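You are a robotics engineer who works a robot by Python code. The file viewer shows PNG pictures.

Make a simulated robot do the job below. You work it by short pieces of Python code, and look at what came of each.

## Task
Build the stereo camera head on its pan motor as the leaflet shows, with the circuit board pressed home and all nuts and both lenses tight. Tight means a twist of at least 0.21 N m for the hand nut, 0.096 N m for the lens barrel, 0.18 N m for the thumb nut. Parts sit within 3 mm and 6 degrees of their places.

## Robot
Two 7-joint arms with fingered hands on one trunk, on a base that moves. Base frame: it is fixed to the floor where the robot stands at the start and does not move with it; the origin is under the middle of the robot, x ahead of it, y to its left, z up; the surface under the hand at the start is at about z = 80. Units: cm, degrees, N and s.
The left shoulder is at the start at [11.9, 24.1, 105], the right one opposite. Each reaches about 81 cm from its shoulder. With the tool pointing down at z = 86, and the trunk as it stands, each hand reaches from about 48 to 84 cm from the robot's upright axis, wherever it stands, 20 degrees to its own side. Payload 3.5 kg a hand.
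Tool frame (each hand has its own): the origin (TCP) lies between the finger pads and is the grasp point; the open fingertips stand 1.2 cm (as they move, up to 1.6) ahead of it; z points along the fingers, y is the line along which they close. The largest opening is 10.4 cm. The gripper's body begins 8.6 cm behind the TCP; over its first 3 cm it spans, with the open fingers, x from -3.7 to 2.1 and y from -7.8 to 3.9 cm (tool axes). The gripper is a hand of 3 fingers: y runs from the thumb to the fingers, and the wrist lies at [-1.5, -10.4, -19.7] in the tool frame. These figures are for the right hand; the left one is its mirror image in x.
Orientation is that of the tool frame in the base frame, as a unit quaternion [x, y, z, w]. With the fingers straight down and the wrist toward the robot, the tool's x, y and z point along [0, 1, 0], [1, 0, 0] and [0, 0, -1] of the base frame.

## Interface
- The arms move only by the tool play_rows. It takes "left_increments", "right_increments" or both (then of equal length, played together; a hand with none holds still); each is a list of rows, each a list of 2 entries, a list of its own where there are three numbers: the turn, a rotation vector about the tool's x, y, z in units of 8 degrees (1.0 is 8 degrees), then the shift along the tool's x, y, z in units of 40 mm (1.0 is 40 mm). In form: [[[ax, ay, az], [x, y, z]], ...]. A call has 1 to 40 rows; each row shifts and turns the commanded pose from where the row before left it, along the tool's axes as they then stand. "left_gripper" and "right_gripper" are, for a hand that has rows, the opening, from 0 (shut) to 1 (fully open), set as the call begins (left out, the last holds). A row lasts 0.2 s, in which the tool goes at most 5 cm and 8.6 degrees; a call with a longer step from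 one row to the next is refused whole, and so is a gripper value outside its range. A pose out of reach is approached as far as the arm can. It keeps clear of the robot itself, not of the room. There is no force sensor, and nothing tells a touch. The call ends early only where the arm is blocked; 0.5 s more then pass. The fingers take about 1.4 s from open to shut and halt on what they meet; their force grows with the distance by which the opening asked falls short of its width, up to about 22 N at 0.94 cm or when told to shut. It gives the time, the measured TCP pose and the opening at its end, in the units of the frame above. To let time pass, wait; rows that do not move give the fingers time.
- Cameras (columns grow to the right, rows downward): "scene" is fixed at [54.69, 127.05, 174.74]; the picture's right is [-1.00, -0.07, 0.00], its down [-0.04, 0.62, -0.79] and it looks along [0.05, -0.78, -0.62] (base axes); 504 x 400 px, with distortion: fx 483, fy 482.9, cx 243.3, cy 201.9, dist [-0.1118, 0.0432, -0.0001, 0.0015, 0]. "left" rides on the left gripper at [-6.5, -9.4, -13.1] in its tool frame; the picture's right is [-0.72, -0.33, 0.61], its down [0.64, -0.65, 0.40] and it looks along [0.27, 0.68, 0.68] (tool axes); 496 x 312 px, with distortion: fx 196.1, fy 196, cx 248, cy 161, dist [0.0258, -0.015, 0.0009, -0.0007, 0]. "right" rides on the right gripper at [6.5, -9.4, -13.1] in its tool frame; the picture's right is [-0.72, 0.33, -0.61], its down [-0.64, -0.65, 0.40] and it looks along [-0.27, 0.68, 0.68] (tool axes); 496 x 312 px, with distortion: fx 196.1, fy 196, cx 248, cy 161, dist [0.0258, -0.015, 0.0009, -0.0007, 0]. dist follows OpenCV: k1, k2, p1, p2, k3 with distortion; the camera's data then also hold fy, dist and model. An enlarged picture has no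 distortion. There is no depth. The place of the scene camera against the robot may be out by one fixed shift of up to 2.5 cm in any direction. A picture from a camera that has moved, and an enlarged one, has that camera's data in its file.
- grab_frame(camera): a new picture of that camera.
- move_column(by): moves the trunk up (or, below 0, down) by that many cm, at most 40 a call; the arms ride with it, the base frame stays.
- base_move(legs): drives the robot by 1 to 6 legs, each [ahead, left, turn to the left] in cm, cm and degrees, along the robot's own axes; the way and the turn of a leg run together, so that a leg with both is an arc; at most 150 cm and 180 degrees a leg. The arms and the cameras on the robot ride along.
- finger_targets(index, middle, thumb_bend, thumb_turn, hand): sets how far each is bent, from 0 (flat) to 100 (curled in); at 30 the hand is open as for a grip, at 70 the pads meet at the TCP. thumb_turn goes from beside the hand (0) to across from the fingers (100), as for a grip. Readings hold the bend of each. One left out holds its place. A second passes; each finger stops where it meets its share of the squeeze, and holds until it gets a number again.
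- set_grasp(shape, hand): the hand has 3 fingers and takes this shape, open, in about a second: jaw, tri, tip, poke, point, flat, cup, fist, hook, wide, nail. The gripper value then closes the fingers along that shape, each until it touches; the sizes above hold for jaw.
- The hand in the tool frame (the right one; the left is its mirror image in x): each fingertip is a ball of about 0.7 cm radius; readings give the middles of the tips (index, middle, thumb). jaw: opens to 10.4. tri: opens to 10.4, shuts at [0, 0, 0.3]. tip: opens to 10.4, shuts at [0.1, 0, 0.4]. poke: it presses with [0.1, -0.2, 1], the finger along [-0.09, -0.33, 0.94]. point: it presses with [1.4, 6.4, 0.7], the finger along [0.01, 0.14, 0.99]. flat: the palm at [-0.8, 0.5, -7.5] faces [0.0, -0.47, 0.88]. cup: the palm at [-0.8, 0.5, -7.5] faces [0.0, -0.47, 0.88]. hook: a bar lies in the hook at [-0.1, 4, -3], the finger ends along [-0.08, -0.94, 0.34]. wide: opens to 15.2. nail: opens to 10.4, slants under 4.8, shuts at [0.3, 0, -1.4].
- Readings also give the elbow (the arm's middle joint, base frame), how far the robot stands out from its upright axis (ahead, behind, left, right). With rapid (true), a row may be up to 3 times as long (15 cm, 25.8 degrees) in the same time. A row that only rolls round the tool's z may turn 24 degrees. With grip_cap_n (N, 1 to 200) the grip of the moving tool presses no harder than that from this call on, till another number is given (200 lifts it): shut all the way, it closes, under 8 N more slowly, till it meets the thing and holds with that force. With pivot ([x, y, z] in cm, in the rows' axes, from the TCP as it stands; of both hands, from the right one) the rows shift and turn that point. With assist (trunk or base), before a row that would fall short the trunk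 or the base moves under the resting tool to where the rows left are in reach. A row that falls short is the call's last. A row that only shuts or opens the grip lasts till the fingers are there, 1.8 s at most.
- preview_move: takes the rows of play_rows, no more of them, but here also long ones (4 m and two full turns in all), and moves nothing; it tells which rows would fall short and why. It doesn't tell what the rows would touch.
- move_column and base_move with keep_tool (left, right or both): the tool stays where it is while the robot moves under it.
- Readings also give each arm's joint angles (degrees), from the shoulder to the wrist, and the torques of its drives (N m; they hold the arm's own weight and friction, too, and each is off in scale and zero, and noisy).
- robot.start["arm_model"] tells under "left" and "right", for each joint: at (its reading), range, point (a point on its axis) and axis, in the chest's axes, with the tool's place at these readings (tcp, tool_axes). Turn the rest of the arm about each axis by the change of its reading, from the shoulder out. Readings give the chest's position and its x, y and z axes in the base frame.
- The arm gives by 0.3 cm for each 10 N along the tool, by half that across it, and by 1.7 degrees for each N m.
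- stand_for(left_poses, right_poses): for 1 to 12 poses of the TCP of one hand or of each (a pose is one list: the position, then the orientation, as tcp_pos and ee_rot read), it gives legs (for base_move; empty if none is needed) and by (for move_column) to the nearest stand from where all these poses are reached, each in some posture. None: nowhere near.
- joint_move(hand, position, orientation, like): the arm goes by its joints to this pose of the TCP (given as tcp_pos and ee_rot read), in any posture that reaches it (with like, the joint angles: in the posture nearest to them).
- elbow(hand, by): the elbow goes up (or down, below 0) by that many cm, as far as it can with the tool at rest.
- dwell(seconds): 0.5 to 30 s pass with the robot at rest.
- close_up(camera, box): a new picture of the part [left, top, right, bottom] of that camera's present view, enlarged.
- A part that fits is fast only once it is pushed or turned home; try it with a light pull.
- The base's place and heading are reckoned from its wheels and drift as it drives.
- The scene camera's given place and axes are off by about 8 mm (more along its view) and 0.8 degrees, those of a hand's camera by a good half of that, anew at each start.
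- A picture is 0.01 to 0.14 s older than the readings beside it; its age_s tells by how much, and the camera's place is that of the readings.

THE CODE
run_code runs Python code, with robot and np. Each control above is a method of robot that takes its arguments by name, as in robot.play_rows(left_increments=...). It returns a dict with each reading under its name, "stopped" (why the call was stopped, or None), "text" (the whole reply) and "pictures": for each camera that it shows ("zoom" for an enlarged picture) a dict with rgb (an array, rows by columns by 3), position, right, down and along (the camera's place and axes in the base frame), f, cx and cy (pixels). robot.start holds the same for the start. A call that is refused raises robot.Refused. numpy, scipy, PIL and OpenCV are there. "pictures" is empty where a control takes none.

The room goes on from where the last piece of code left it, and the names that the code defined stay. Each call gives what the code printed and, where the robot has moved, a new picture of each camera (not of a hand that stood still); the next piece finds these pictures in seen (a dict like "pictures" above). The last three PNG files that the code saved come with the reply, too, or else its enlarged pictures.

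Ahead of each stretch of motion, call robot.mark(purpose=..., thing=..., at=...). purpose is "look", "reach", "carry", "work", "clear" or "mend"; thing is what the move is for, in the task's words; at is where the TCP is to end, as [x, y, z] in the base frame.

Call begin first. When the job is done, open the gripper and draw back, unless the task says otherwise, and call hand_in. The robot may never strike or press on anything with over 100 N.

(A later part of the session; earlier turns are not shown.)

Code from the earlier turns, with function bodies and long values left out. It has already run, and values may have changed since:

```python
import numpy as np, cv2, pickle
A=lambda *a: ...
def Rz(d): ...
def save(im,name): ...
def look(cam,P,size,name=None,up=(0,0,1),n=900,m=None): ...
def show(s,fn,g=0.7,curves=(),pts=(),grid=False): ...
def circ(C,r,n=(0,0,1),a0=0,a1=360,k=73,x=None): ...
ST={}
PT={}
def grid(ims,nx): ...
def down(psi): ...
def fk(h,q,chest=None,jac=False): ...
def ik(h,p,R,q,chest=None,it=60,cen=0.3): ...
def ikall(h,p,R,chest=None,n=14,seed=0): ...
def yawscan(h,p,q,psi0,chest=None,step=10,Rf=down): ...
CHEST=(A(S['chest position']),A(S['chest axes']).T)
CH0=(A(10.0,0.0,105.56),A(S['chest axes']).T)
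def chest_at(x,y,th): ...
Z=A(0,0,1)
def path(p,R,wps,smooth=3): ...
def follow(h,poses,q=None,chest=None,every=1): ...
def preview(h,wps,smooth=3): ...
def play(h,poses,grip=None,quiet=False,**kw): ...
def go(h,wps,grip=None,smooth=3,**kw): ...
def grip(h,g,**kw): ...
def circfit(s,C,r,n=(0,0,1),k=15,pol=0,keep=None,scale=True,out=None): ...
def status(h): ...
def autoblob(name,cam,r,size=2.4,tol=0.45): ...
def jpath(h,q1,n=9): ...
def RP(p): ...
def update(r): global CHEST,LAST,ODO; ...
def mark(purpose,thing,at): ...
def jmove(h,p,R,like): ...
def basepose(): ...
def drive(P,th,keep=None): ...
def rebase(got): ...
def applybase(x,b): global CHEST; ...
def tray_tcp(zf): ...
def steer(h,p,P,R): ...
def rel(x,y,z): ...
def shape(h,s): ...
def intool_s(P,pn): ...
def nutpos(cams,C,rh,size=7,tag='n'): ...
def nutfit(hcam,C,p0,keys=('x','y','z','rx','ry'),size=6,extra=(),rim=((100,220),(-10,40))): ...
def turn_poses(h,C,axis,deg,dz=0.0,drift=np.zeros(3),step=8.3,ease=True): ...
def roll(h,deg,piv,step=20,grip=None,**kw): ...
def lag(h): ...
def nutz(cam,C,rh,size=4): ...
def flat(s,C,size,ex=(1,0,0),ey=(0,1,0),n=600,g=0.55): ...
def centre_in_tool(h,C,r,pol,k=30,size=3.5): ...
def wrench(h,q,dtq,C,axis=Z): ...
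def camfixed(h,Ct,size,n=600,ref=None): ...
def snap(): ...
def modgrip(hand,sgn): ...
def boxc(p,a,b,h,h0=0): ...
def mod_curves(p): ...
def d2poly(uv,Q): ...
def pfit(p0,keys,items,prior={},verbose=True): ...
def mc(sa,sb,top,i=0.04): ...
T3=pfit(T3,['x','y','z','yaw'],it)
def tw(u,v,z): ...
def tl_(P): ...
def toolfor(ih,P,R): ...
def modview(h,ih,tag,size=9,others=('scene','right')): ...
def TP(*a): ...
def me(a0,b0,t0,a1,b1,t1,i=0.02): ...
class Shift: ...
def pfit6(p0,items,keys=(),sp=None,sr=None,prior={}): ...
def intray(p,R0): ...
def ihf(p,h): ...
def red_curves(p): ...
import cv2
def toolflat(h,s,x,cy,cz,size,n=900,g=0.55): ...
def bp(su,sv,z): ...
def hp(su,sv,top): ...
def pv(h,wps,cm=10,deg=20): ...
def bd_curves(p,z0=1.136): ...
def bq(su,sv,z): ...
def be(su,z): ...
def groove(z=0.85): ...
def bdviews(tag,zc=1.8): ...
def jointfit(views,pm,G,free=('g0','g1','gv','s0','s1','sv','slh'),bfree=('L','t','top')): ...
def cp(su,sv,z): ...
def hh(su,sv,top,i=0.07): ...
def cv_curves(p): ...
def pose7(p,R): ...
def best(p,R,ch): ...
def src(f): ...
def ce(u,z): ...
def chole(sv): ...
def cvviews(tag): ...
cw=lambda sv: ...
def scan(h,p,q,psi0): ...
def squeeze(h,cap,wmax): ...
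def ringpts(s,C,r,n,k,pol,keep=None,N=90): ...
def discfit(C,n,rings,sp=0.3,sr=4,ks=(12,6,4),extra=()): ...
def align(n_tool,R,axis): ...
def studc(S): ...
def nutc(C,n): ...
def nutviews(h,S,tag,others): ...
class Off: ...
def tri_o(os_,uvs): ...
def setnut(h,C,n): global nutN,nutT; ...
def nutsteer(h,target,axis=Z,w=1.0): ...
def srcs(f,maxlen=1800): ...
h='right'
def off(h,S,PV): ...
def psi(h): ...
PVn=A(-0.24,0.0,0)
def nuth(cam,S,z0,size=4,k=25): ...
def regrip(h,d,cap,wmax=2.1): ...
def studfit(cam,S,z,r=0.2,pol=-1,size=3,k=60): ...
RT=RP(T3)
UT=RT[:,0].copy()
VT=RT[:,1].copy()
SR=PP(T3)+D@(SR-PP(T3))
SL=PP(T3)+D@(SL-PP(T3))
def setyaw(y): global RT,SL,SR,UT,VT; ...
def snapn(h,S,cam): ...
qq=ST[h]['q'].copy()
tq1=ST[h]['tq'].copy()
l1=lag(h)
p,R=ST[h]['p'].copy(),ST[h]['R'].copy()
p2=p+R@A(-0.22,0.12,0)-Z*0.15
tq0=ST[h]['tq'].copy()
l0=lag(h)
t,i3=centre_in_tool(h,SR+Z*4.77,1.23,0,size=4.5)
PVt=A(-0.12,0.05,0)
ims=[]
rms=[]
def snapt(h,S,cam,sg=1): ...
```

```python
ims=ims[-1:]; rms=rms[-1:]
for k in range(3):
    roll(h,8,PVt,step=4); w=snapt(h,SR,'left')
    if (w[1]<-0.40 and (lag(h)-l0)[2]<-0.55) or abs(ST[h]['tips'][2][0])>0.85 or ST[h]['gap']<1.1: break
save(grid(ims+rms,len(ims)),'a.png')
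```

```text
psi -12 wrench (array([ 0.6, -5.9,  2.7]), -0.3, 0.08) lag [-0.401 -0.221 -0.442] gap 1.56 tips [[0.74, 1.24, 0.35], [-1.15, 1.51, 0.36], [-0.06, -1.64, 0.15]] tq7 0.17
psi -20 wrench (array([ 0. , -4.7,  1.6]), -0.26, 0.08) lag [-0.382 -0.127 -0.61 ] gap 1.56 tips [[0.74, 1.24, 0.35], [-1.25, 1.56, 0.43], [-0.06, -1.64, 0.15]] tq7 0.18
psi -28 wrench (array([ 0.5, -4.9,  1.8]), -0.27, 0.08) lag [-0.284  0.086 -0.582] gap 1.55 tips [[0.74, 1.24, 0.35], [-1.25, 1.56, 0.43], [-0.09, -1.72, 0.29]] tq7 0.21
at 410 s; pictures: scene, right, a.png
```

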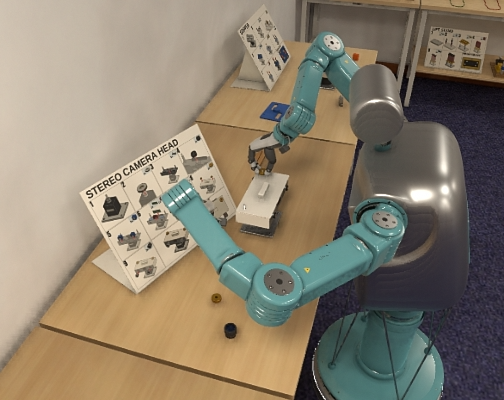

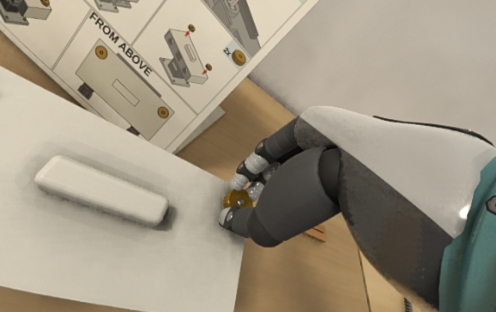

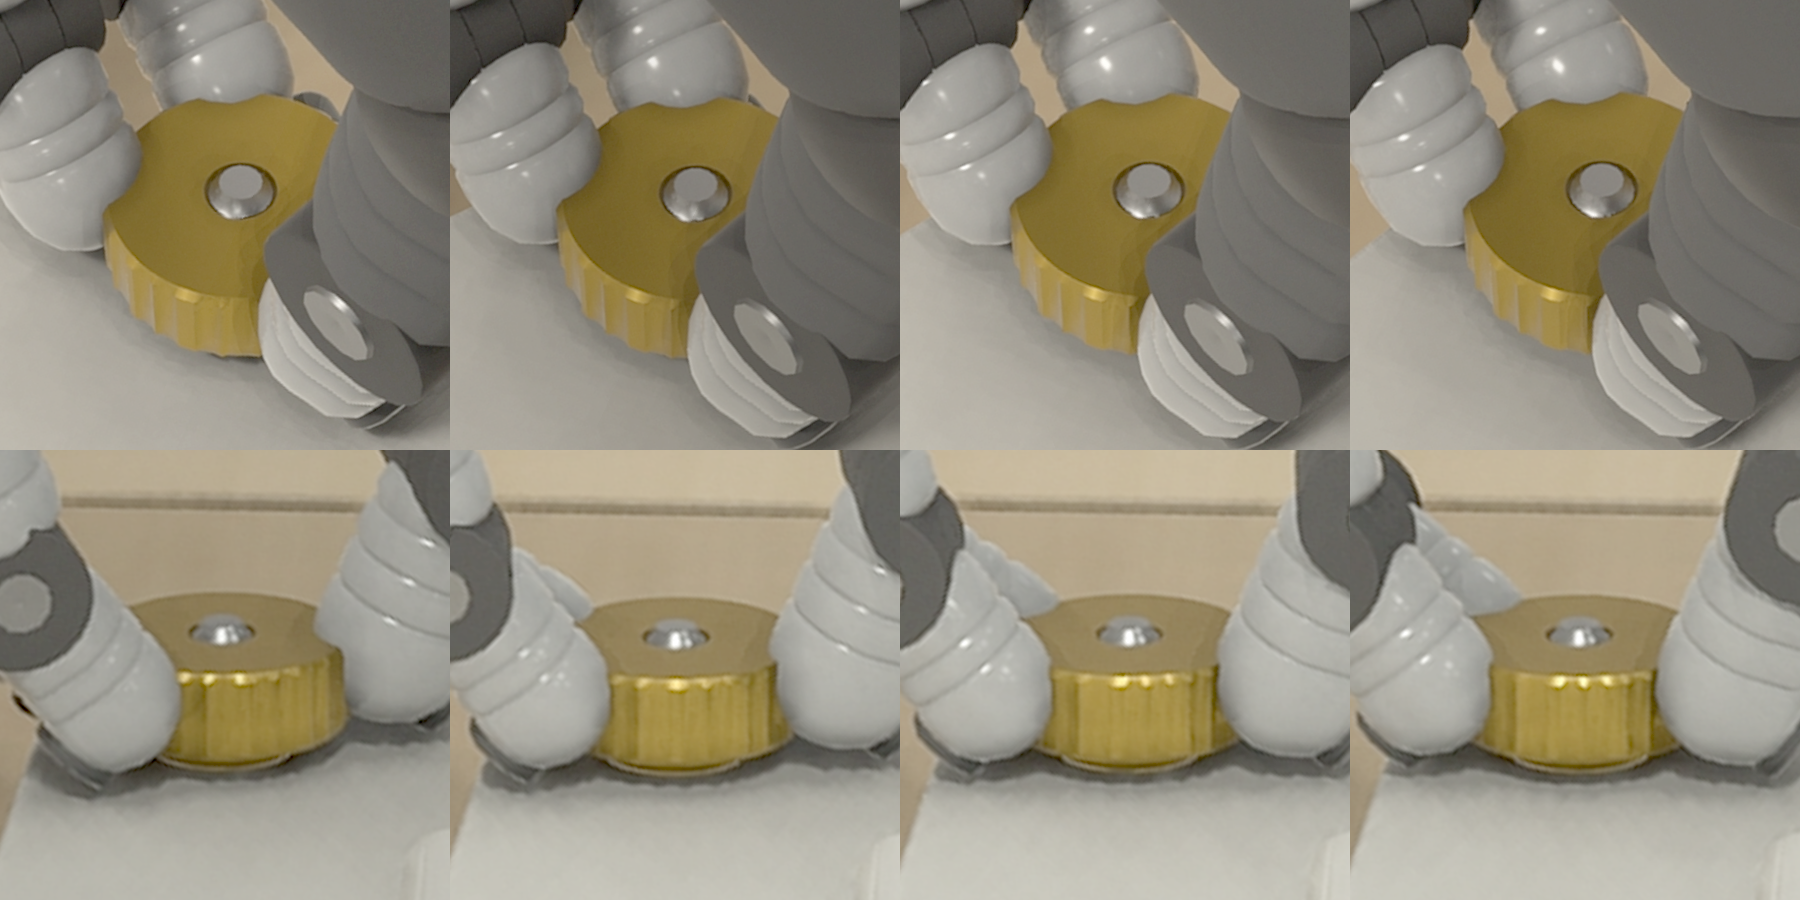

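```python
ims=ims[-1:]; rms=rms[-1:]
for k in range(3):
    roll(h,10,PVt,step=5); w=snapt(h,SR,'left')
    if (w[1]<-0.42 and (lag(h)-l0)[2]<-0.7) or abs(ST[h]['tips'][2][0])>0.85 or ST[h]['gap']<1.1: break
save(grid(ims+rms,len(ims)),'a.png'); status(h)
```

```text
psi -38 wrench (array([-1.2, -5.9,  1.1]), -0.3, 0.08) lag [-0.409 -0.033 -0.441] gap 1.5 tips [[0.57, 1.16, 0.49], [-1.25, 1.56, 0.43], [-0.07, -1.63, 0.23]] tq7 0.19
psi -48 wrench (array([-8.3, -4.1,  4.6]), 0.03, 0.08) lag [-0.131  0.24   0.304] gap 1.3 tips [[0.59, 0.75, 0.19], [-1.05, 1.23, 0.35], [1.09, 0.15, -0.31]] tq7 -0.3
right t=412.3 stop=None cmd=[60.166  7.85  93.097] real-cmd=[0.271 0.022 0.022] rot=[ 0.194 -0.231 -0.35 ] gap=1.3 bend=[71.0, 66.0, 67.0, 97.0]
   tips=[[0.59, 0.75, 0.19], [-1.05, 1.23, 0.35], [1.09, 0.15, -0.31]] q=[ 145.7   17.3 -111.3  120.8   91.6  -89.5  132.9] tq=[11.7   0.99  5.79 -0.16  1.22 -0.95 -0.3 ]
at 412 s; pictures: scene, right, a.png
```

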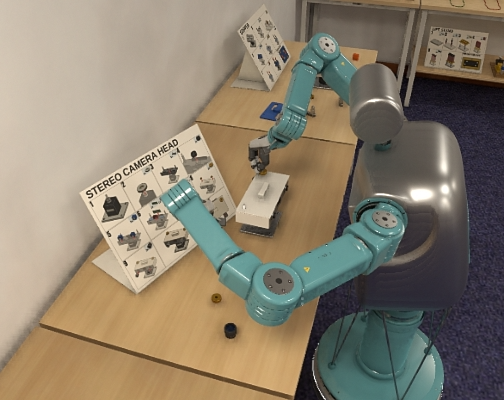

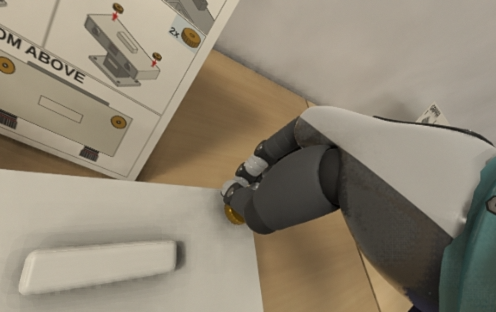

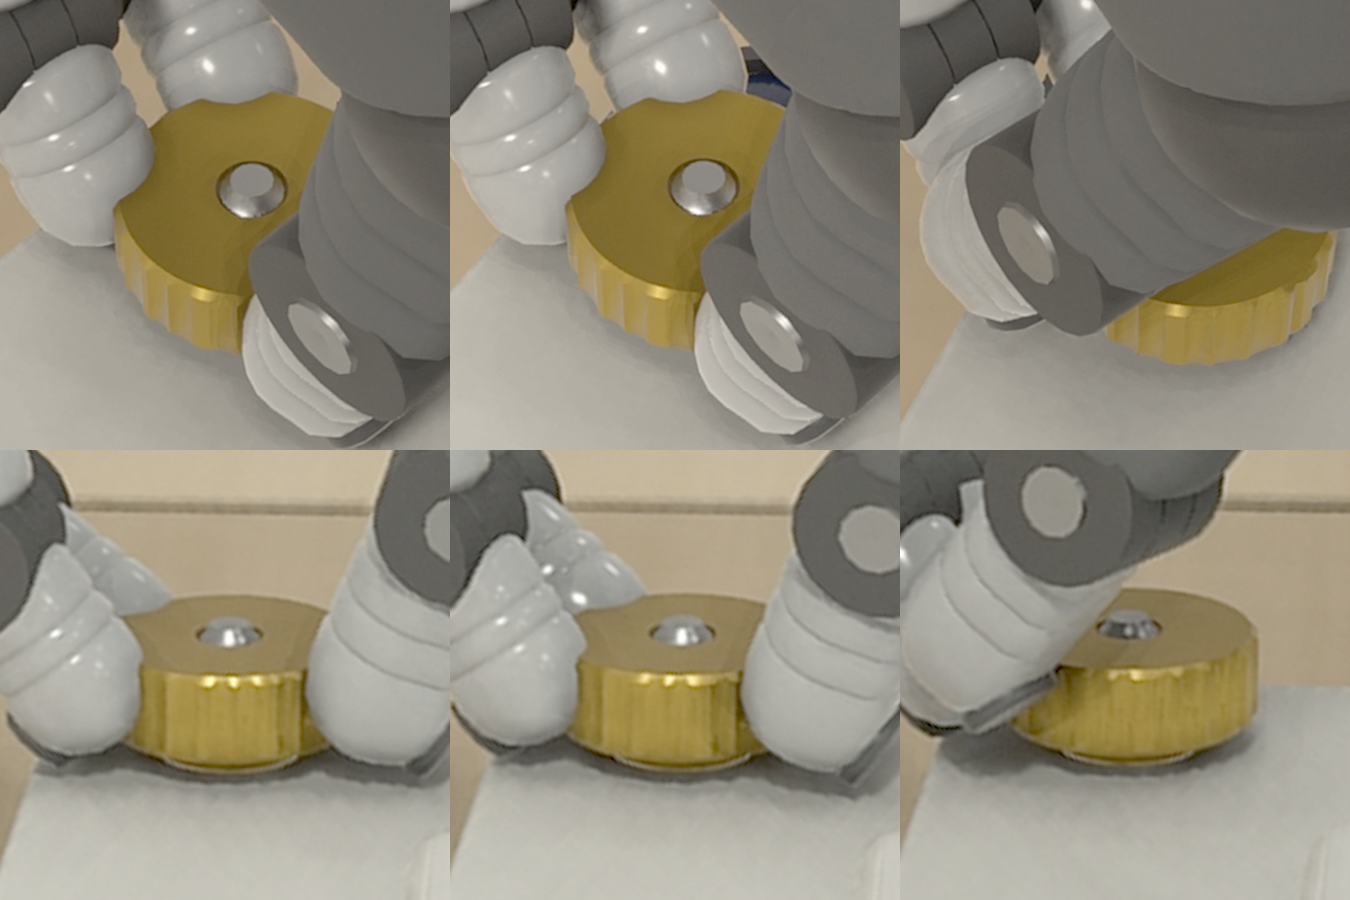

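```python
for nm,q_,t_ in (('psi5 free?',[144.4,38.6,-110.8,133.3,76.4,-64.,83.6],[12.25,-0.8,7.9,-1.19,-0.18,0.37,0.2]),('psi25 first',[147.1,41.5,-116.6,129.7,83.9,-49.6,55.6],[11.29,-0.99,6.45,-2.18,-0.3,0.43,0.14])):
    print(nm,wrench(h,A(q_),A(t_)-tq0,SR+Z*4.5))
p,R=ST[h]['p'].copy(),ST[h]['R'].copy()
mark('mend','thumb nut',p)
play(h,[(p+Z*0.2,R),(p+Z*0.45,R),(p+Z*0.6,R),(p+Z*0.6,R)],grip=0.36)
C=ST[h]['p']+R@PVt
play(h,turn_poses(h,C,-Z,-78,dz=0.35)); print(off(h,SR,PVn))
t,i3=centre_in_tool(h,SR+Z*4.78,1.23,0,size=4.5)
ims=[i3]
for cam,S,z in (('scene',SL,4.3),('left',SL,4.3),('left',SR,4.3)):
    s=look(cam,S+Z*z,5,n=450); ims.append(show(s,None,curves=studc(S),g=0.6))
save(grid(ims,2),'a.png'); sK=look(h,SR+Z*4.4,3.4,'kn0'); show(sK,'b.png',g=0.5)
```

```text
psi5 free? (array([-3. ,  0.2,  5.2]), -0.07, 0.08)
psi25 first (array([1.3, 0.5, 0.2]), -0.02, 0.08)
right t=413.5 stop=None cmd=[60.166  7.85  93.697] real-cmd=[-0.222  0.072 -0.053] rot=[-0.007  0.095 -0.257] gap=3.85 bend=[56.0, 55.0, 55.0, 100.0]
   tips=[[0.6, 2.64, 0.42], [-1.14, 2.64, 0.45], [-0.07, -2.67, 0.26]] q=[ 146.4   17.6 -110.6  121.    92.8  -90.1  132.3] tq=[11.68  1.69  5.54 -1.87 -0.27 -0.26  0.02]
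right t=416.2 stop=None cmd=[60.007  7.812 93.347] real-cmd=[-0.271  0.165 -0.032] rot=[-0.303 -0.253 -0.333] gap=3.85 bend=[56.0, 56.0, 55.0, 100.0]
   tips=[[0.6, 2.64, 0.42], [-1.14, 2.64, 0.45], [-0.07, -2.67, 0.26]] q=[ 139.2   45.3 -108.3  129.    85.2  -53.2   47.5] tq=[10.71 -1.14  6.61 -1.5  -0.2   0.33  0.11]
[ 0.069 -0.005  5.17 ]
  in tool [-0.296 -0.042  0.391] r=1.237 mad=0.31 inl=0.83 shift=[ 8.8 -4.7]
at 416 s; pictures: scene, right, a.png, b.png
```

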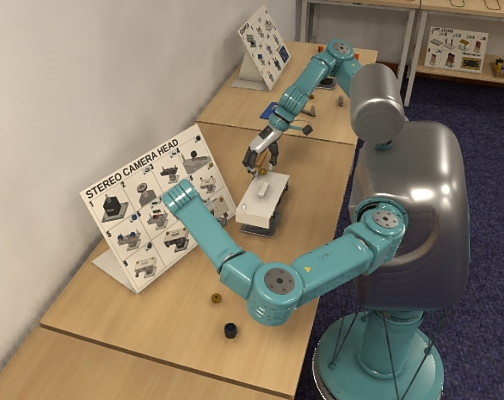

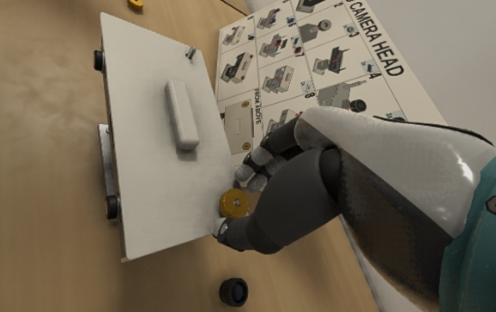

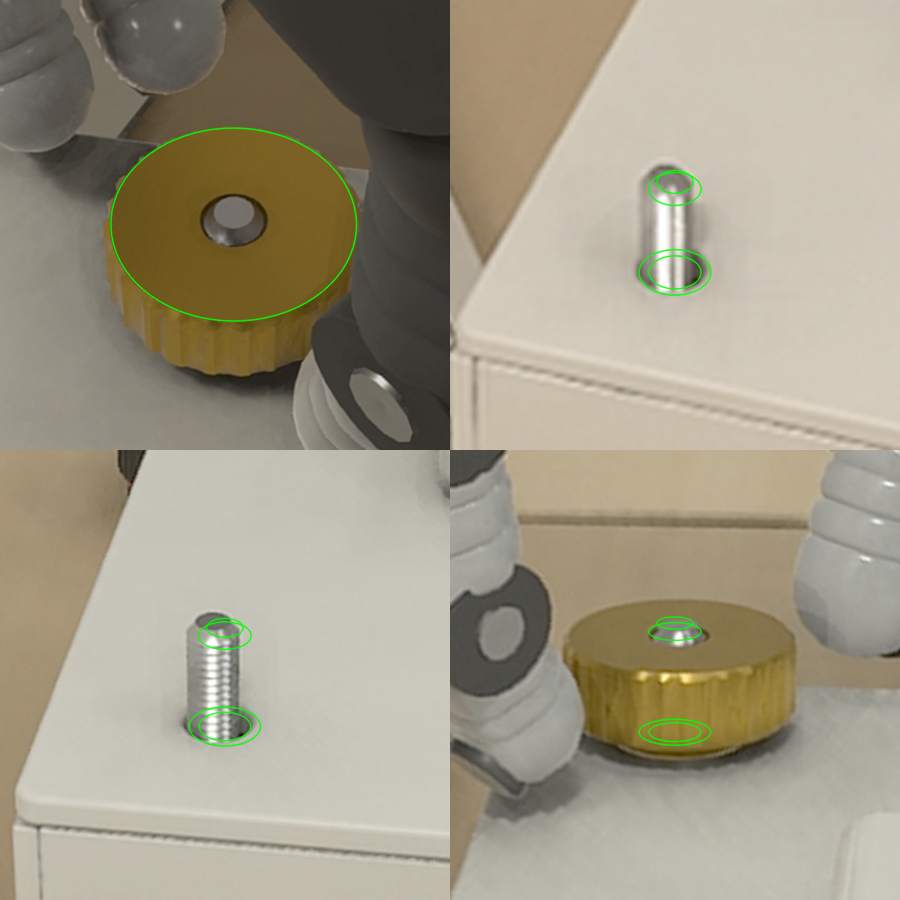

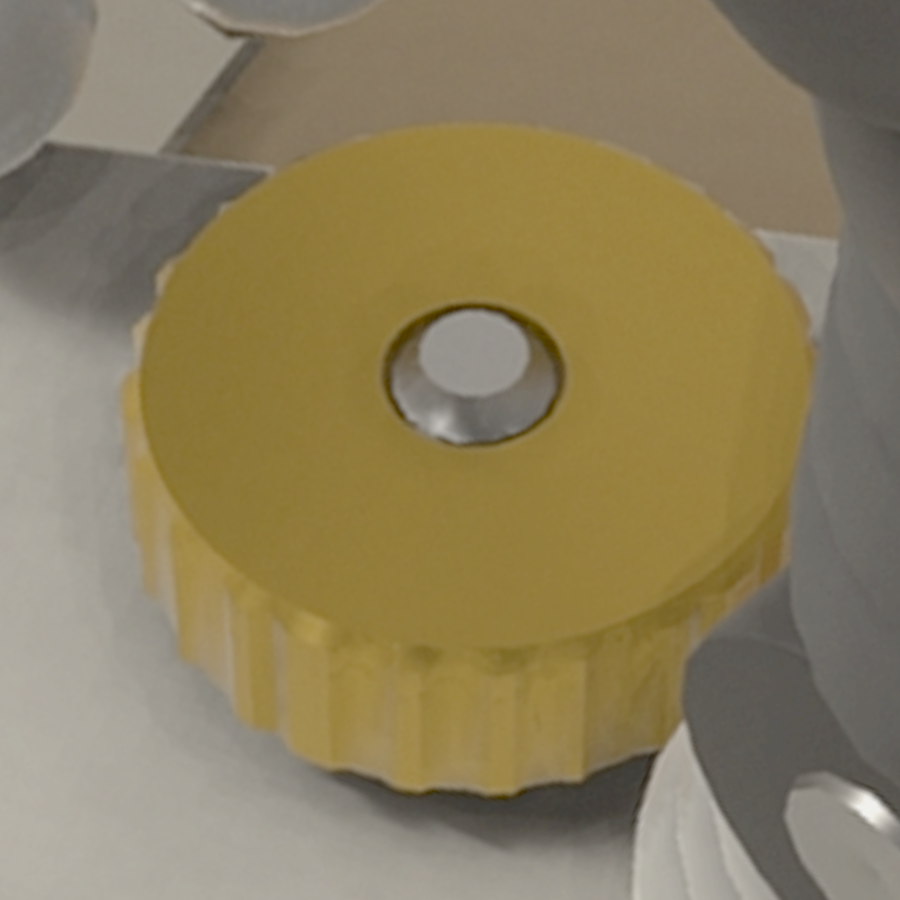

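```python
def knurl(h,S,ztop=4.78,ret=False):
    s=look(h,S+Z*(ztop-0.4),3.6,n=700)
    uv=circfit(s,S+Z*ztop,0.335,k=45,pol=1,scale=False); X=s.onz(uv,S[2]+ztop)
    p,d=s.ray(uv); a0=np.degrees(np.arctan2(-d[1],-d[0])); sg=1 if h=='right' else -1
    an=np.radians(a0+sg*np.arange(-65,10.01,0.5)); rr=np.linspace(1.1,1.45,36)
    P=X-Z*0.93+rr[:,None,None]*np.stack([np.cos(an),np.sin(an),0*an],-1)[None]
    q=s.proj(P).astype(np.float32); im=cv2.remap(s.rgb,q[...,0],q[...,1],cv2.INTER_LINEAR).astype(float)
    y=(im[...,0]-im[...,2])/(im.sum(-1)+1); y=np.clip((y-np.median(y[-4:]))/(np.median(y[:4])-np.median(y[-4:])),0,1); e=y.sum(0)
    e=e-np.polyval(np.polyfit(an-an.mean(),e,2),an-an.mean()); c=(e*np.hanning(len(e))*np.exp(24j*an)).sum()/np.hanning(len(e)).sum()
    ph=np.degrees(np.angle(c))/24
    return round(ph%15,1),round(abs(c),2),show(s,None,curves=[circ(X,0.335)],g=0.5)[::1,::1]
p,R=ST[h]['p'].copy(),ST[h]['R'].copy()
print(knurl(h,SR)[:2])
p2=p+R@A(-0.27,-0.05,0)-Z*0.25
mark('work','thumb nut',p2)
play(h,[(0.5*(p+p2),R),(p2,R)]); tq0=ST[h]['tq'].copy(); l0=lag(h); print(off(h,SR,PVn))
t,i3=centre_in_tool(h,SR+Z*4.78,1.23,0,size=4.5); k0=knurl(h,SR); print(k0[:2]); save(k0[2],'a.png')
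```

```text
(np.float64(13.2), np.float64(1.25))
right t=416.9 stop=None cmd=[60.099  7.553 93.096] real-cmd=[-0.347  0.147 -0.031] rot=[-0.337 -0.213 -0.412] gap=3.85 bend=[56.0, 56.0, 55.0, 100.0]
   tips=[[0.6, 2.64, 0.42], [-1.14, 2.64, 0.45], [-0.07, -2.67, 0.26]] q=[ 138.9   45.7 -108.6  129.2   84.8  -53.1   47.4] tq=[10.69 -0.34  6.53 -1.36 -0.2   0.43  0.  ]
[ 0.148 -0.271  4.92 ]
  in tool [-0.051  0.052  0.14 ] r=1.239 mad=0.29 inl=0.88 shift=[10.6 -3.2]
(np.float64(13.0), np.float64(1.26))
at 417 s; pictures: scene, a.png
```

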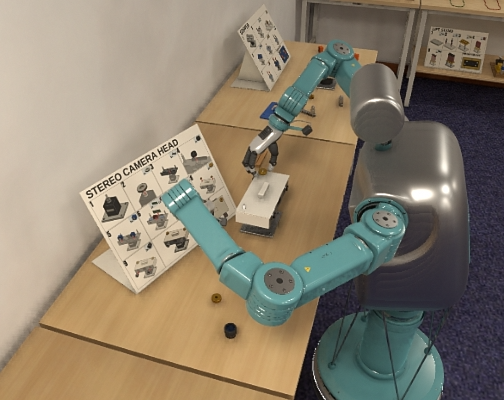

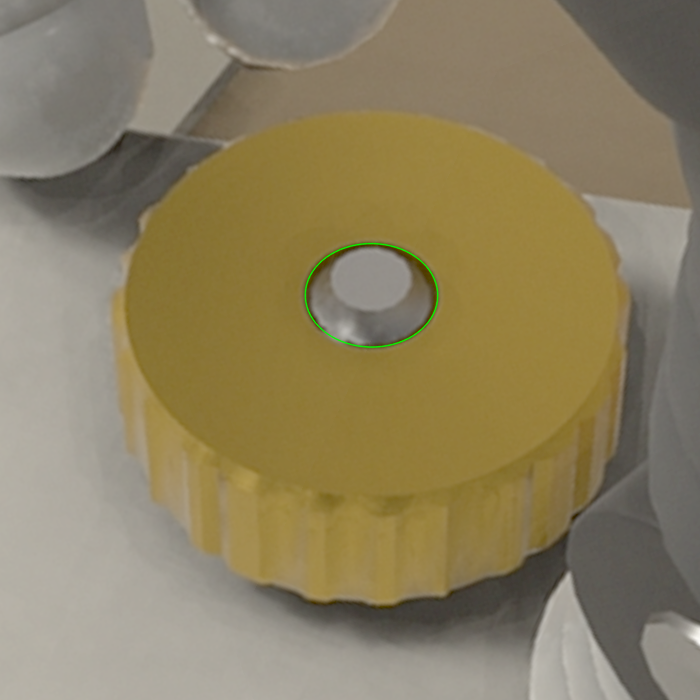

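```python
squeeze(h,200,2.0)
PVt=A(-0.08,0.05,0); ims=[]; rms=[]
def step_rep(h,S,cam,sg=1):
    w=snapt(h,S,cam,sg); k=knurl(h,S); print('    knurl',k[:2]); return w,k[0]
w,ph=step_rep(h,SR,'left')
for k in range(4):
    roll(h,8,PVt,step=4); w,ph2=step_rep(h,SR,'left'); d=(ph-ph2+3)%15-3; ph=ph2; print('    nut turned',round(d,1))
    if w[1]<-0.42 or abs(ST[h]['tips'][2][0])>0.85 or ST[h]['gap']<1.3: break
save(grid(ims+rms,len(ims)),'a.png')
```

```text
right t=418.7 stop=None cmd=[60.099  7.553 93.096] real-cmd=[-0.365  0.132 -0.086] rot=[-0.329 -0.045 -0.255] gap=2.09 bend=[64.0, 65.0, 62.0, 100.0]
   tips=[[0.64, 1.59, 0.28], [-1.08, 1.49, 0.26], [0.05, -1.71, 0.21]] q=[ 138.8   45.8 -108.5  129.    85.2  -53.1   46.8] tq=[11.54 -1.05  7.42 -1.99 -0.46  0.46  0.04]
right t=419.2 stop=None cmd=[60.099  7.553 93.096] real-cmd=[-0.373  0.141 -0.087] rot=[-0.312 -0.01  -0.268] gap=1.9 bend=[64.0, 65.0, 63.0, 100.0]
   tips=[[0.62, 1.61, 0.42], [-1.08, 1.49, 0.26], [0.05, -1.71, 0.21]] q=[ 138.8   45.8 -108.5  129.    85.3  -53.1   46.8] tq=[11.81 -0.9   7.29 -2.01 -0.47  0.51  0.  ]
psi 30 wrench (array([ 0.8, -0.2,  2.1]), 0.01, 0.08) lag [ 0.165  0.121 -0.144] gap 1.9 tips [[0.62, 1.61, 0.42], [-1.08, 1.49, 0.26], [0.05, -1.71, 0.21]] tq7 0.0
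    knurl (np.float64(13.5), np.float64(1.22))
psi 22 wrench (array([ 1.4, -2.4,  0.8]), -0.05, 0.08) lag [ 0.045  0.46  -0.535] gap 1.82 tips [[0.66, 1.64, 0.4], [-1.08, 1.49, 0.26], [-0.2, -1.64, 0.22]] tq7 -0.05
    knurl (np.float64(13.2), np.float64(1.34))
    nut turned 0.3
psi 14 wrench (array([ 1.8, -3.3,  0.5]), -0.29, 0.08) lag [ 0.212  0.212 -0.581] gap 1.8 tips [[0.76, 1.48, 0.3], [-1.08, 1.49, 0.26], [-0.22, -1.63, 0.18]] tq7 0.12
    knurl (np.float64(12.3), np.float64(1.36))
    nut turned 0.9
psi 6 wrench (array([ 1.8, -5.2,  0.8]), -0.33, 0.08) lag [ 0.039  0.441 -1.045] gap 1.81 tips [[0.76, 1.48, 0.3], [-1.07, 1.52, 0.21], [-0.08, -1.65, 0.2]] tq7 0.1
    knurl (np.float64(10.6), np.float64(1.21))
    nut turned 1.7
psi -2 wrench (array([ 1.7, -2.2,  1.2]), -0.34, 0.08) lag [ 0.055  0.499 -0.789] gap 1.82 tips [[0.51, 1.59, 0.2], [-1.14, 1.26, 0.29], [0.05, -1.72, 0.32]] tq7 0.23
    knurl (np.float64(8.1), np.float64(0.88))
    nut turned 2.5
at 423 s; pictures: scene, right
```

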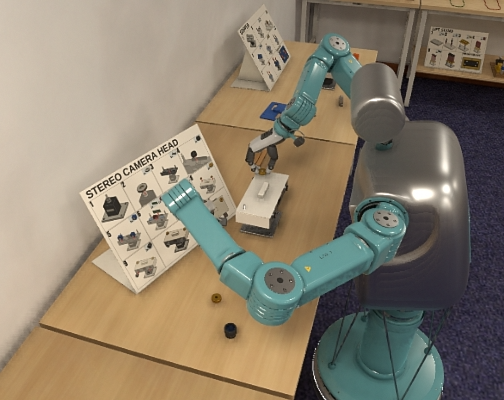

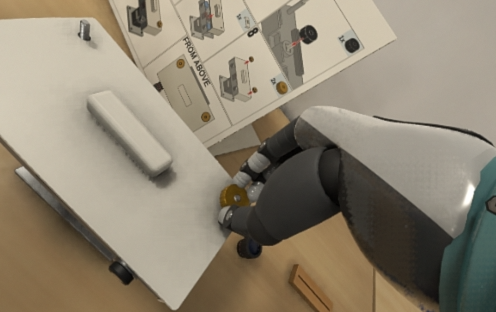

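```python
qq=ST[h]['q'].copy(); tq1=ST[h]['tq'].copy(); l1=lag(h)
mark('clear','thumb nut',ST[h]['p'])
grip(h,0.38); print(wrench(h,qq,tq1-ST[h]['tq'],SR+Z*4.5),l1-lag(h)); print(knurl(h,SR)[:2])
for f in (fk,ik,ikall,yawscan,scan,follow,jpath,chest_at,path,jmove,drive,rebase,applybase,autoblob,pv,preview,shape): srcs(f,900)
```

```text
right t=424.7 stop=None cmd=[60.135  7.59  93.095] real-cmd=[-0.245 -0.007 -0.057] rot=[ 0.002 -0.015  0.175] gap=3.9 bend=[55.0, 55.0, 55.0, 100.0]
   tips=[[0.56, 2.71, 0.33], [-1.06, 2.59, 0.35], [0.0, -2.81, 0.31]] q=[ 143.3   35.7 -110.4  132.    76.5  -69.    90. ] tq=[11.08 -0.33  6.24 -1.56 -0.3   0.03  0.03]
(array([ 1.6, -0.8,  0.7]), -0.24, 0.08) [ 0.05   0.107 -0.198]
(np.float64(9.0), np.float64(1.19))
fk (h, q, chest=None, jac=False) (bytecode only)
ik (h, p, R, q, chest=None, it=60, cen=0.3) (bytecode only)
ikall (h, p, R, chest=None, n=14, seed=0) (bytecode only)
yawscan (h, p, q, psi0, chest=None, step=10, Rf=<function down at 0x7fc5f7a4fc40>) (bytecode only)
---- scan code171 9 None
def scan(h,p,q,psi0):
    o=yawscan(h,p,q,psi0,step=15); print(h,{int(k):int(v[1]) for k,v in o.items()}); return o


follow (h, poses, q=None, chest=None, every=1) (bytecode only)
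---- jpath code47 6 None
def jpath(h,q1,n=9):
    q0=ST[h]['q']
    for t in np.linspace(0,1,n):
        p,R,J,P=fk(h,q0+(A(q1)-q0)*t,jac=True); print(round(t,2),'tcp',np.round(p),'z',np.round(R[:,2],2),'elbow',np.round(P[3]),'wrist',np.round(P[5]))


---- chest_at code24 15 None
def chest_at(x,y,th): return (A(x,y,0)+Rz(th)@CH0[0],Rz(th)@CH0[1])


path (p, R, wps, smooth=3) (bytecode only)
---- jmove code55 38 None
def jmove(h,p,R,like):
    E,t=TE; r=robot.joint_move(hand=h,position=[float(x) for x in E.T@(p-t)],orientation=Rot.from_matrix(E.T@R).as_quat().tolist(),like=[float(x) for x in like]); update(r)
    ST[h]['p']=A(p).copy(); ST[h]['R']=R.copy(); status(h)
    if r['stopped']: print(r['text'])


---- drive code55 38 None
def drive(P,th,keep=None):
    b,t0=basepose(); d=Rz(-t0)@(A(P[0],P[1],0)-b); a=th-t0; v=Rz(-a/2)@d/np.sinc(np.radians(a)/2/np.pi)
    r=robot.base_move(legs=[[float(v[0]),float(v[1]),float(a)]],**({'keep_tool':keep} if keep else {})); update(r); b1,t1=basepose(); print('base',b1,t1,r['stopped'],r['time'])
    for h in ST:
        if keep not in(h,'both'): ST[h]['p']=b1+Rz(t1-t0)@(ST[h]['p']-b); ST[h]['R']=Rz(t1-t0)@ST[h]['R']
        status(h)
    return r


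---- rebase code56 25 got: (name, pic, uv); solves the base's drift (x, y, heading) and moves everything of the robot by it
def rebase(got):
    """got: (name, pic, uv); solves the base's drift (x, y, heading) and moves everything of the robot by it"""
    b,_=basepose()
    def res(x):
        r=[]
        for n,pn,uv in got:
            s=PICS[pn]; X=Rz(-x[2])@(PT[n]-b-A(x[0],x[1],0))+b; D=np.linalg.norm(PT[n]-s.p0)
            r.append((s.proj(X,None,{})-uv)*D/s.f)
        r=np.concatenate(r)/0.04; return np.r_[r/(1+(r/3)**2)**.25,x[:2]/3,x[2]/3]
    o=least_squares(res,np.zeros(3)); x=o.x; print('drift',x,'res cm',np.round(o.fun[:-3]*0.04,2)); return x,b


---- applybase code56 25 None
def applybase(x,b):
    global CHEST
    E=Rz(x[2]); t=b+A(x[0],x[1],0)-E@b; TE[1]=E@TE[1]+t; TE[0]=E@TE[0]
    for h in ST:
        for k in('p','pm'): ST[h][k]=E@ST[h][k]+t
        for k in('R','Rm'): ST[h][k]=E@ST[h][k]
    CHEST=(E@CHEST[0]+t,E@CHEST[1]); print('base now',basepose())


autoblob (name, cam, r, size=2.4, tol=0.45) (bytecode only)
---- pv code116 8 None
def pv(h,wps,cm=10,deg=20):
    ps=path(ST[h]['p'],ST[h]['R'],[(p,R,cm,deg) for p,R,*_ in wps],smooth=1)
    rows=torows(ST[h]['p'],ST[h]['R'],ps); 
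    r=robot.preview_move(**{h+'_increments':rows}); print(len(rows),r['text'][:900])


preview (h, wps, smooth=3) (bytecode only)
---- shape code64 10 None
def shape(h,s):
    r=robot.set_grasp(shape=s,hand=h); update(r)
at 425 s; pictures: scene, right, 3537_zoom.png, 3538_zoom.png
```

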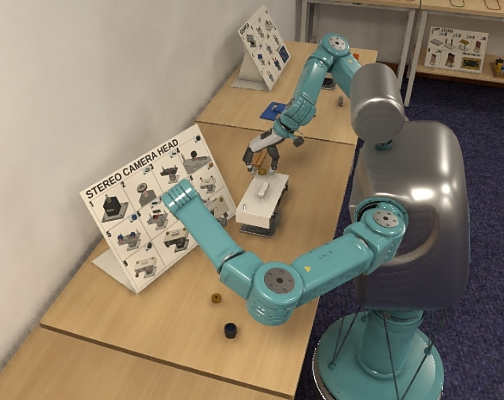

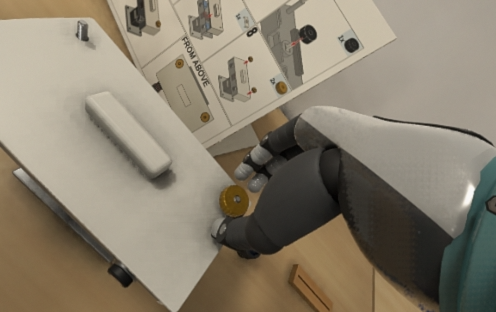

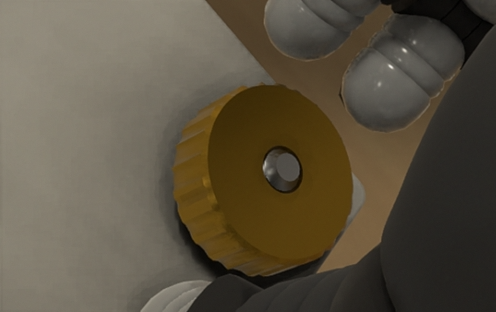

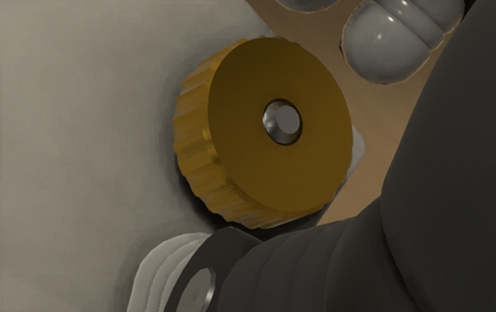

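```python
for f in (fk,ik,ikall,yawscan,follow): print(f.__name__,f.__doc__)
am=robot.start['arm_model']['right']; print([ (j['range']) for j in am['joints']] if 'joints' in am else am.keys())
print(CH0,CHEST,basepose(),tl_(basepose()[0]))
o=ik('right',ST['right']['p'],ST['right']['R'],ST['right']['q']); print(o)
o=ikall('right',ST['right']['p'],ST['right']['R']); print(o)
print({k:v for k,v in LAST.items() if k not in('pictures','text')})
```

```text
fk None
ik None
ikall None
yawscan None
follow None
dict_keys(['at', 'range', 'point', 'axis', 'slides', 'tcp', 'tool_axes'])
(array([ 10.  ,   0.  , 105.56]), array([[ 0.961,  0.   ,  0.278],
       [ 0.   ,  1.   ,  0.   ],
       [-0.278,  0.   ,  0.961]])) (array([ 25.62 ,  24.389, 105.57 ]), array([[ 0.94 ,  0.205,  0.273],
       [-0.197,  0.979, -0.057],
       [-0.279,  0.   ,  0.96 ]])) (array([15.931, 26.831,  0.   ]), np.float64(-11.910525563554167)) [[-44.705  -0.343 -88.145]]
(array([129.687,  38.17 , -96.455, 131.596,  72.93 , -80.298,  86.664]), np.float64(1.9860982839031347e-08), np.float64(12.403647799392616))
[(array([ 127.541,   38.326,  -94.209,  131.563, -107.636,   82.009,  -93.904]), np.float64(12.436638964990237)), (array([125.73 ,  38.408, -92.32 , 131.595,  71.86 , -83.468,  85.648]), np.float64(12.404636882697616)), (array([-39.348, 143.74 ,  72.04 , 131.583,  75.741, -71.098,  89.319]), np.float64(3.2603649556164385)), (array([ -38.735,  143.904,   71.398,  131.55 , -104.091,   70.545,  -90.561]), np.float64(3.0956968078661475))]
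{'stopped': None, 'time': 424.7, 'left_tcp_pos': [72.31, 39.66, 94.24], 'left_ee_rot': [0.999, -0.043, 0.001, -0.002], 'left_finger_gap': 4.63, 'left_shape': 'tip', 'left_bend': [52.0, 93.0, 51.0, 100.0], 'left_fingertips': [[0.03, 3.05, 0.46], [0.9, -0.38, -4.69], [-0.07, -3.03, 0.31]], 'left_joint angles': [113.5, 59.5, -82.9, 95.8, 121.4, -76.8, -46.0], 'left_joint torques': [11.24, -1.29, 5.52, -0.01, 0.23, 0.4, -0.13], 'left_elbow': [54.8, 68.59, 107.67], 'right_tcp_pos': [60.05, 8.04, 92.95], 'right_ee_rot': [0.718, 0.696, -0.005, -0.005], 'right_finger_gap': 3.9, 'right_shape': 'jaw', 'right_bend': [55.0, 55.0, 55.0, 100.0], 'right_fingertips': [[0.56, 2.71, 0.33], [-1.06, 2.59, 0.35], [0.0, -2.81, 0.31]], 'right_joint angles': [143.3, 35.7, -110.4, 132.0, 76.5, -69.0, 90.0], 'right_joint torques': [11.08, -0.33, 6.24, -1.56, -0.3, 0.03, 0.03], 'right_elbow': [40.65, -18.56, 119.77], "right joints allow a turn about the tool's z of": [140.0, -230.0], 'trunk travel left (down, up)': [-14.7, 60.7], 'robot x, y, heading': [16.14, 27.28, -11.9], 'stands out': [58.3, 24.0, 55.3, 46.3], 'chest position': [25.83, 24.84, 105.57], 'chest axes': [[0.9399, -0.1965, -0.2794], [0.2046, 0.9788, 0.0], [0.2735, -0.0572, 0.9602]]}
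at 425 s; pictures: none, as the robot has not moved
```

```python
for k in ('right','left'):
    am=robot.start['arm_model'][k]; print(k,am['range'])
def Rl(phi,U_=None):
    U_=UT if U_ is None else U_; y=-Z; R=np.c_[np.cross(y,U_),y,U_]; return R@Rz(phi)
def lensP(v,u=-7.65): return tw(u,v,1.57)
def rollscan(h,P,ch,phis,q0):
    out={}
    for sg in(1,-1):
        q=q0.copy()
        for ph in (phis[phis>=0] if sg>0 else phis[phis<=0][::-1]):
            q,e,m=ik(h,P,Rl(ph),q,chest=ch,it=40)
            if e>0.05 or m<2: break
            out[int(ph)]=(q.copy(),m)
    return out
import time; t0=time.time()
hd=-11.9
for ub in(-62,-70,-78):
  for vb in(0,10,-10):
    B=tw(ub,vb,0); ch=chest_at(B[0],B[1],hd); P=lensP(-6.6)
    sols=ikall('right',P,Rl(0),chest=ch,n=10); seen_=set(); txt=''
    for q,m in sols:
        key=(q[1]<90,q[5]<0,q[0]>0)
        if key in seen_ or q[1]>100: continue
        seen_.add(key); o=rollscan('right',P,ch,np.arange(-165,106,15),q)
        if o: txt+=' | q6%+d q1 %d: %d..%d'%(np.sign(q[5]),q[0],min(o),max(o))
    print(ub,vb,txt)
print(time.time()-t0)
```

```text
right [[-66.0, 170.0], [-23.0, 147.0], [-147.0, 147.0], [2.0, 144.0], [-164.0, 164.0], [-115.0, 115.0], [-172.0, 172.0]]
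left [[-66.0, 170.0], [-23.0, 147.0], [-147.0, 147.0], [2.0, 144.0], [-164.0, 164.0], [-115.0, 115.0], [-172.0, 172.0]]
-62 0  | q6+1 q1 122: -75..30 | q6-1 q1 119: -75..105
-62 10 
-62 -10  | q6-1 q1 120: -45..105 | q6+1 q1 122: -45..30
-70 0  | q6-1 q1 107: -75..105 | q6+1 q1 117: -75..30
-70 10  | q6-1 q1 100: -75..105 | q6+1 q1 109: -75..105
-70 -10  | q6-1 q1 109: -60..105 | q6+1 q1 118: -60..30
-78 0  | q6-1 q1 101: -105..105 | q6+1 q1 114: -105..105
-78 10  | q6-1 q1 99: -105..105 | q6+1 q1 108: -90..105
-78 -10  | q6-1 q1 101: -75..105 | q6+1 q1 114: -60..45
3.7596559524536133
at 425 s; pictures: none, as the robot has not moved
```

```python
def detail(h,ub,vb,v,sgn,dz=0,phis=np.arange(-150,151,15)):
    B=tw(ub,vb,0); ch=chest_at(B[0],B[1],hd); ch=(ch[0]+Z*dz,ch[1]); P=lensP(v)
    sols=[q for q,m in ikall(h,P,Rl(0),chest=ch,n=14) if q[1]<100 and np.sign(q[5])==sgn]
    if not sols: print('none'); return
    o=rollscan(h,P,ch,phis,sols[0]); print(h,ub,vb,sgn,dz)
    for k in sorted(o):
        q,m=o[k]; p,R,J,Pj=fk(h,q,chest=ch,jac=True); print(k,np.round(q).astype(int),int(m),'elbow',np.round(tl_(Pj[3]).ravel()+A(0,0,8.1)),'wrist',np.round(tl_(Pj[5]).ravel()+A(0,0,8.1)))
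    return o
o1=detail('right',-78,0,-6.6,-1); o2=detail('right',-78,0,-6.6,1); o3=detail('right',-84,0,-6.6,-1)
```

```text
right -78 0 -1 0
-105 [ 106   -7 -132   72   22 -111 -153] 3 elbow [-36. -17.  23.] wrist [-27.   3.   6.]
-90 [ 107   -5 -128   74   27 -108 -142] 6 elbow [-36. -18.  24.] wrist [-27.   4.   8.]
-75 [ 109   -3 -123   77   32 -105 -132] 10 elbow [-35. -19.  25.] wrist [-27.   4.  11.]
-60 [ 110    1 -118   81   35 -100 -123] 14 elbow [-35. -21.  26.] wrist [-27.   3.  14.]
-45 [ 109    6 -112   85   35  -96 -115] 19 elbow [-35. -23.  26.] wrist [-27.   2.  16.]
-30 [ 108   11 -105   89   34  -91 -108] 24 elbow [-35. -26.  25.] wrist [-27.  -0.  18.]
-15 [ 105   17  -99   94   33  -85 -101] 30 elbow [-36. -29.  24.] wrist [-27.  -2.  19.]
0 [102  22 -93  97  32 -77 -94] 37 elbow [-36. -32.  23.] wrist [-27.  -5.  20.]
15 [ 97  27 -88 101  30 -69 -87] 43 elbow [-37. -34.  21.] wrist [-27.  -8.  20.]
30 [ 92  31 -82 103  27 -60 -80] 40 elbow [-39. -36.  18.] wrist [-27. -11.  19.]
45 [ 85  35 -77 104  24 -50 -71] 39 elbow [-40. -38.  16.] wrist [-27. -13.  18.]
60 [ 78  36 -70 105  18 -40 -61] 39 elbow [-42. -39.  14.] wrist [-27. -15.  16.]
75 [ 69  36 -62 104  10 -30 -51] 40 elbow [-44. -39.  10.] wrist [-27. -16.  14.]
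90 [ 58  32 -51 102   3 -21 -42] 41 elbow [-46. -37.   6.] wrist [-27. -17.  11.]
105 [ 48  25 -40  99  -3 -11 -36] 44 elbow [-48. -35.   2.] wrist [-27. -17.   8.]
120 [ 41  16 -30  96  -5  -1 -33] 39 elbow [-51. -30.  -1.] wrist [-27. -16.   6.]
135 [ 36   7 -22  92  -4   8 -31] 30 elbow [-52. -26.  -2.] wrist [-27. -15.   3.]
150 [ 34  -1 -17  87   2  17 -32] 22 elbow [-54. -22.  -3.] wrist [-27. -13.   1.]
right -78 0 1 0
-105 [ 110  -11 -140   72 -148  109   33] 6 elbow [-36. -15.  25.] wrist [-27.   3.   6.]
-90 [ 112   -9 -136   74 -143  105   44] 10 elbow [-36. -16.  26.] wrist [-27.   4.   8.]
-75 [ 114   -7 -131   77 -139  100   54] 14 elbow [-36. -17.  27.] wrist [-27.   4.  11.]
-60 [ 116   -3 -127   81 -136   95   63] 19 elbow [-36. -19.  29.] wrist [-27.   3.  14.]
-45 [ 118    2 -123   85 -134   89   72] 23 elbow [-36. -21.  29.] wrist [-27.   2.  16.]
-30 [ 118    7 -119   89 -135   83   81] 27 elbow [-36. -24.  30.] wrist [-27.  -0.  18.]
-15 [ 117   13 -114   94 -137   76   89] 27 elbow [-36. -27.  29.] wrist [-27.  -2.  19.]
0 [ 115   19 -110   97 -140   69   97] 23 elbow [-36. -30.  28.] wrist [-27.  -5.  20.]
15 [ 111   26 -105  101 -145   62  105] 19 elbow [-37. -33.  26.] wrist [-27.  -8.  20.]
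30 [ 102   31  -95  103 -151   55  111] 13 elbow [-38. -36.  23.] wrist [-27. -11.  19.]
45 [  87   35  -79  104 -156   49  111] 7 elbow [-40. -38.  17.] wrist [-27. -13.  18.]
60 [  66   31  -54  105 -158   44  102] 6 elbow [-43. -37.   9.] wrist [-27. -15.  16.]
75 [  49   19  -31  104 -152   39   85] 12 elbow [-47. -32.   2.] wrist [-27. -16.  14.]
90 [  41    9  -19  102 -141   33   73] 23 elbow [-50. -27.  -1.] wrist [-27. -17.  11.]
105 [  37    6  -16   99 -127   24   67] 29 elbow [-52. -26.  -2.] wrist [-27. -17.   8.]
120 [  38   11  -24   96 -103    6   60] 34 elbow [-52. -28.  -2.] wrist [-27. -16.   6.]
135 [  48   23  -46   92 -102  -23   84] 46 elbow [-49. -33.   2.] wrist [-27. -15.   3.]
150 [  50   22  -52   87 -103  -37   97] 44 elbow [-48. -32.   2.] wrist [-27. -13.   1.]
right -84 0 -1 0
-105 [  97   -8 -124   49   10  -98 -163] 9 elbow [-43. -16.  19.] wrist [-27.   3.   6.]
-90 [  99   -7 -119   52   16  -96 -153] 15 elbow [-42. -17.  20.] wrist [-27.   4.   8.]
-75 [ 101   -5 -115   57   21  -94 -144] 17 elbow [-42. -18.  21.] wrist [-27.   4.  11.]
-60 [ 103   -2 -111   61   26  -91 -135] 21 elbow [-42. -19.  22.] wrist [-27.   3.  14.]
-45 [ 104    2 -106   66   30  -86 -126] 25 elbow [-41. -21.  23.] wrist [-27.   2.  16.]
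-30 [ 104    7 -101   71   32  -81 -118] 30 elbow [-41. -24.  23.] wrist [-27.  -0.  18.]
-15 [ 103   12  -96   76   33  -75 -110] 35 elbow [-41. -26.  23.] wrist [-27.  -2.  19.]
0 [ 100   17  -90   80   34  -68 -103] 40 elbow [-42. -29.  22.] wrist [-27.  -5.  20.]
15 [ 97  22 -85  84  33 -60 -96] 44 elbow [-42. -31.  20.] wrist [-27.  -8.  20.]
30 [ 92  26 -80  86  33 -51 -89] 48 elbow [-43. -33.  19.] wrist [-27. -11.  19.]
45 [ 87  29 -74  88  31 -42 -81] 51 elbow [-45. -35.  16.] wrist [-27. -13.  18.]
60 [ 80  30 -68  88  28 -32 -73] 52 elbow [-46. -36.  14.] wrist [-27. -15.  16.]
75 [ 73  29 -60  87  23 -22 -65] 52 elbow [-47. -36.  11.] wrist [-27. -16.  14.]
90 [ 64  26 -51  85  20 -13 -59] 49 elbow [-49. -34.   8.] wrist [-27. -17.  11.]
105 [ 58  21 -42  82  19  -3 -55] 44 elbow [-51. -32.   5.] wrist [-27. -17.   8.]
120 [ 53  16 -35  78  20   6 -53] 38 elbow [-52. -30.   3.] wrist [-27. -16.   6.]
135 [ 50  10 -31  74  23  16 -50] 32 elbow [-53. -27.   1.] wrist [-27. -15.   3.]
150 [ 49   5 -28  69  29  25 -48] 27 elbow [-53. -24.   1.] wrist [-27. -13.   1.]
at 425 s; pictures: none, as the robot has not moved
```

```python
print(PT['lensR'],PT['lensL'],PT['tnL'])
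p,R=ST[h]['p'].copy(),ST[h]['R'].copy()
LR=A(62.0,-2.4,80); R2=down(65); e=A(-0.25,0.05,0)
pa=LR+Z*87-Z*80-R2@A(-0.1,0.05,0)-e
wps=[(p+Z*3.2,R,2,8),(A(pa[0],pa[1]+1.5,96.5),down(40),3,8.3),(pa,R2,3,8.3)]
pv(h,wps)
print([ (np.round(q).tolist(),) for q in follow(h,path(p,R,wps),every=3)][-1] if False else '')
s=look('scene',LR+Z*1.5,8,n=450); show(s,'a.png',curves=[circ(LR+Z*2.65,1.5),circ(LR+Z*1.15,1.5)],g=0.5)
```

```text
[61.983 -2.352 82.631] [64.542 57.835 82.628] [69.21  47.582 81.129]
6 every row is in reach
right fingertips at the last pose, as now bent (base frame): [[62.7, 0.7, 86.6], [64.2, -0.1, 86.6], [60.9, -4.5, 86.7]]
at 425 s; pictures: scene, a.png
```

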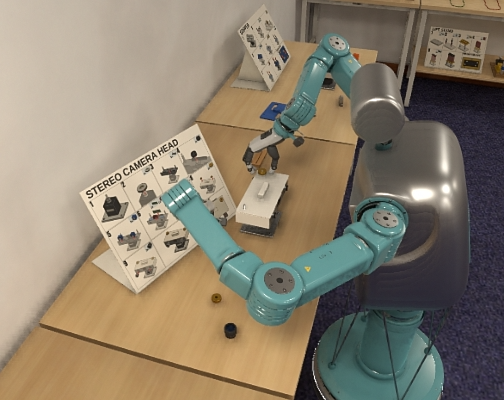

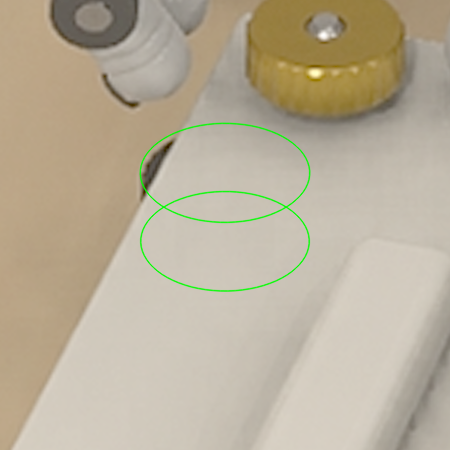

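```python
mark('reach','lens barrel',pa)
go(h,wps,grip=0.46)
s=look(h,LR+Z*1.8,5,'lnR0'); show(s,'a.png',curves=[circ(LR+Z*2.63,1.5),circ(LR+Z*2.63,1.1),circ(LR+Z*1.15,1.5)],g=0.45,grid=True)
s2=look('scene',PT['lensL']-Z*1.2,5,'lnL0'); LL=A(*PT['lensL'][:2],80); show(s2,'b.png',curves=[circ(LL+Z*2.63,1.5),circ(LL+Z*2.63,1.1),circ(LL+Z*1.15,1.5)],g=0.45,grid=True)
```

```text
right t=428.0 stop=None cmd=[62.138 -2.453 87.   ] real-cmd=[-0.424  0.023  0.003] rot=[-0.037 -0.118  0.011] gap=4.62 bend=[52.0, 51.0, 53.0, 100.0]
   tips=[[0.56, 3.14, 0.43], [-1.22, 3.04, 0.4], [-0.08, -3.15, 0.32]] q=[ 119.4   59.  -103.5  108.9  116.1  -53.9  -35.3] tq=[11.5  -0.95  7.55 -0.5   0.28  0.44  0.1 ]
at 428 s; pictures: scene, right, a.png, b.png
```

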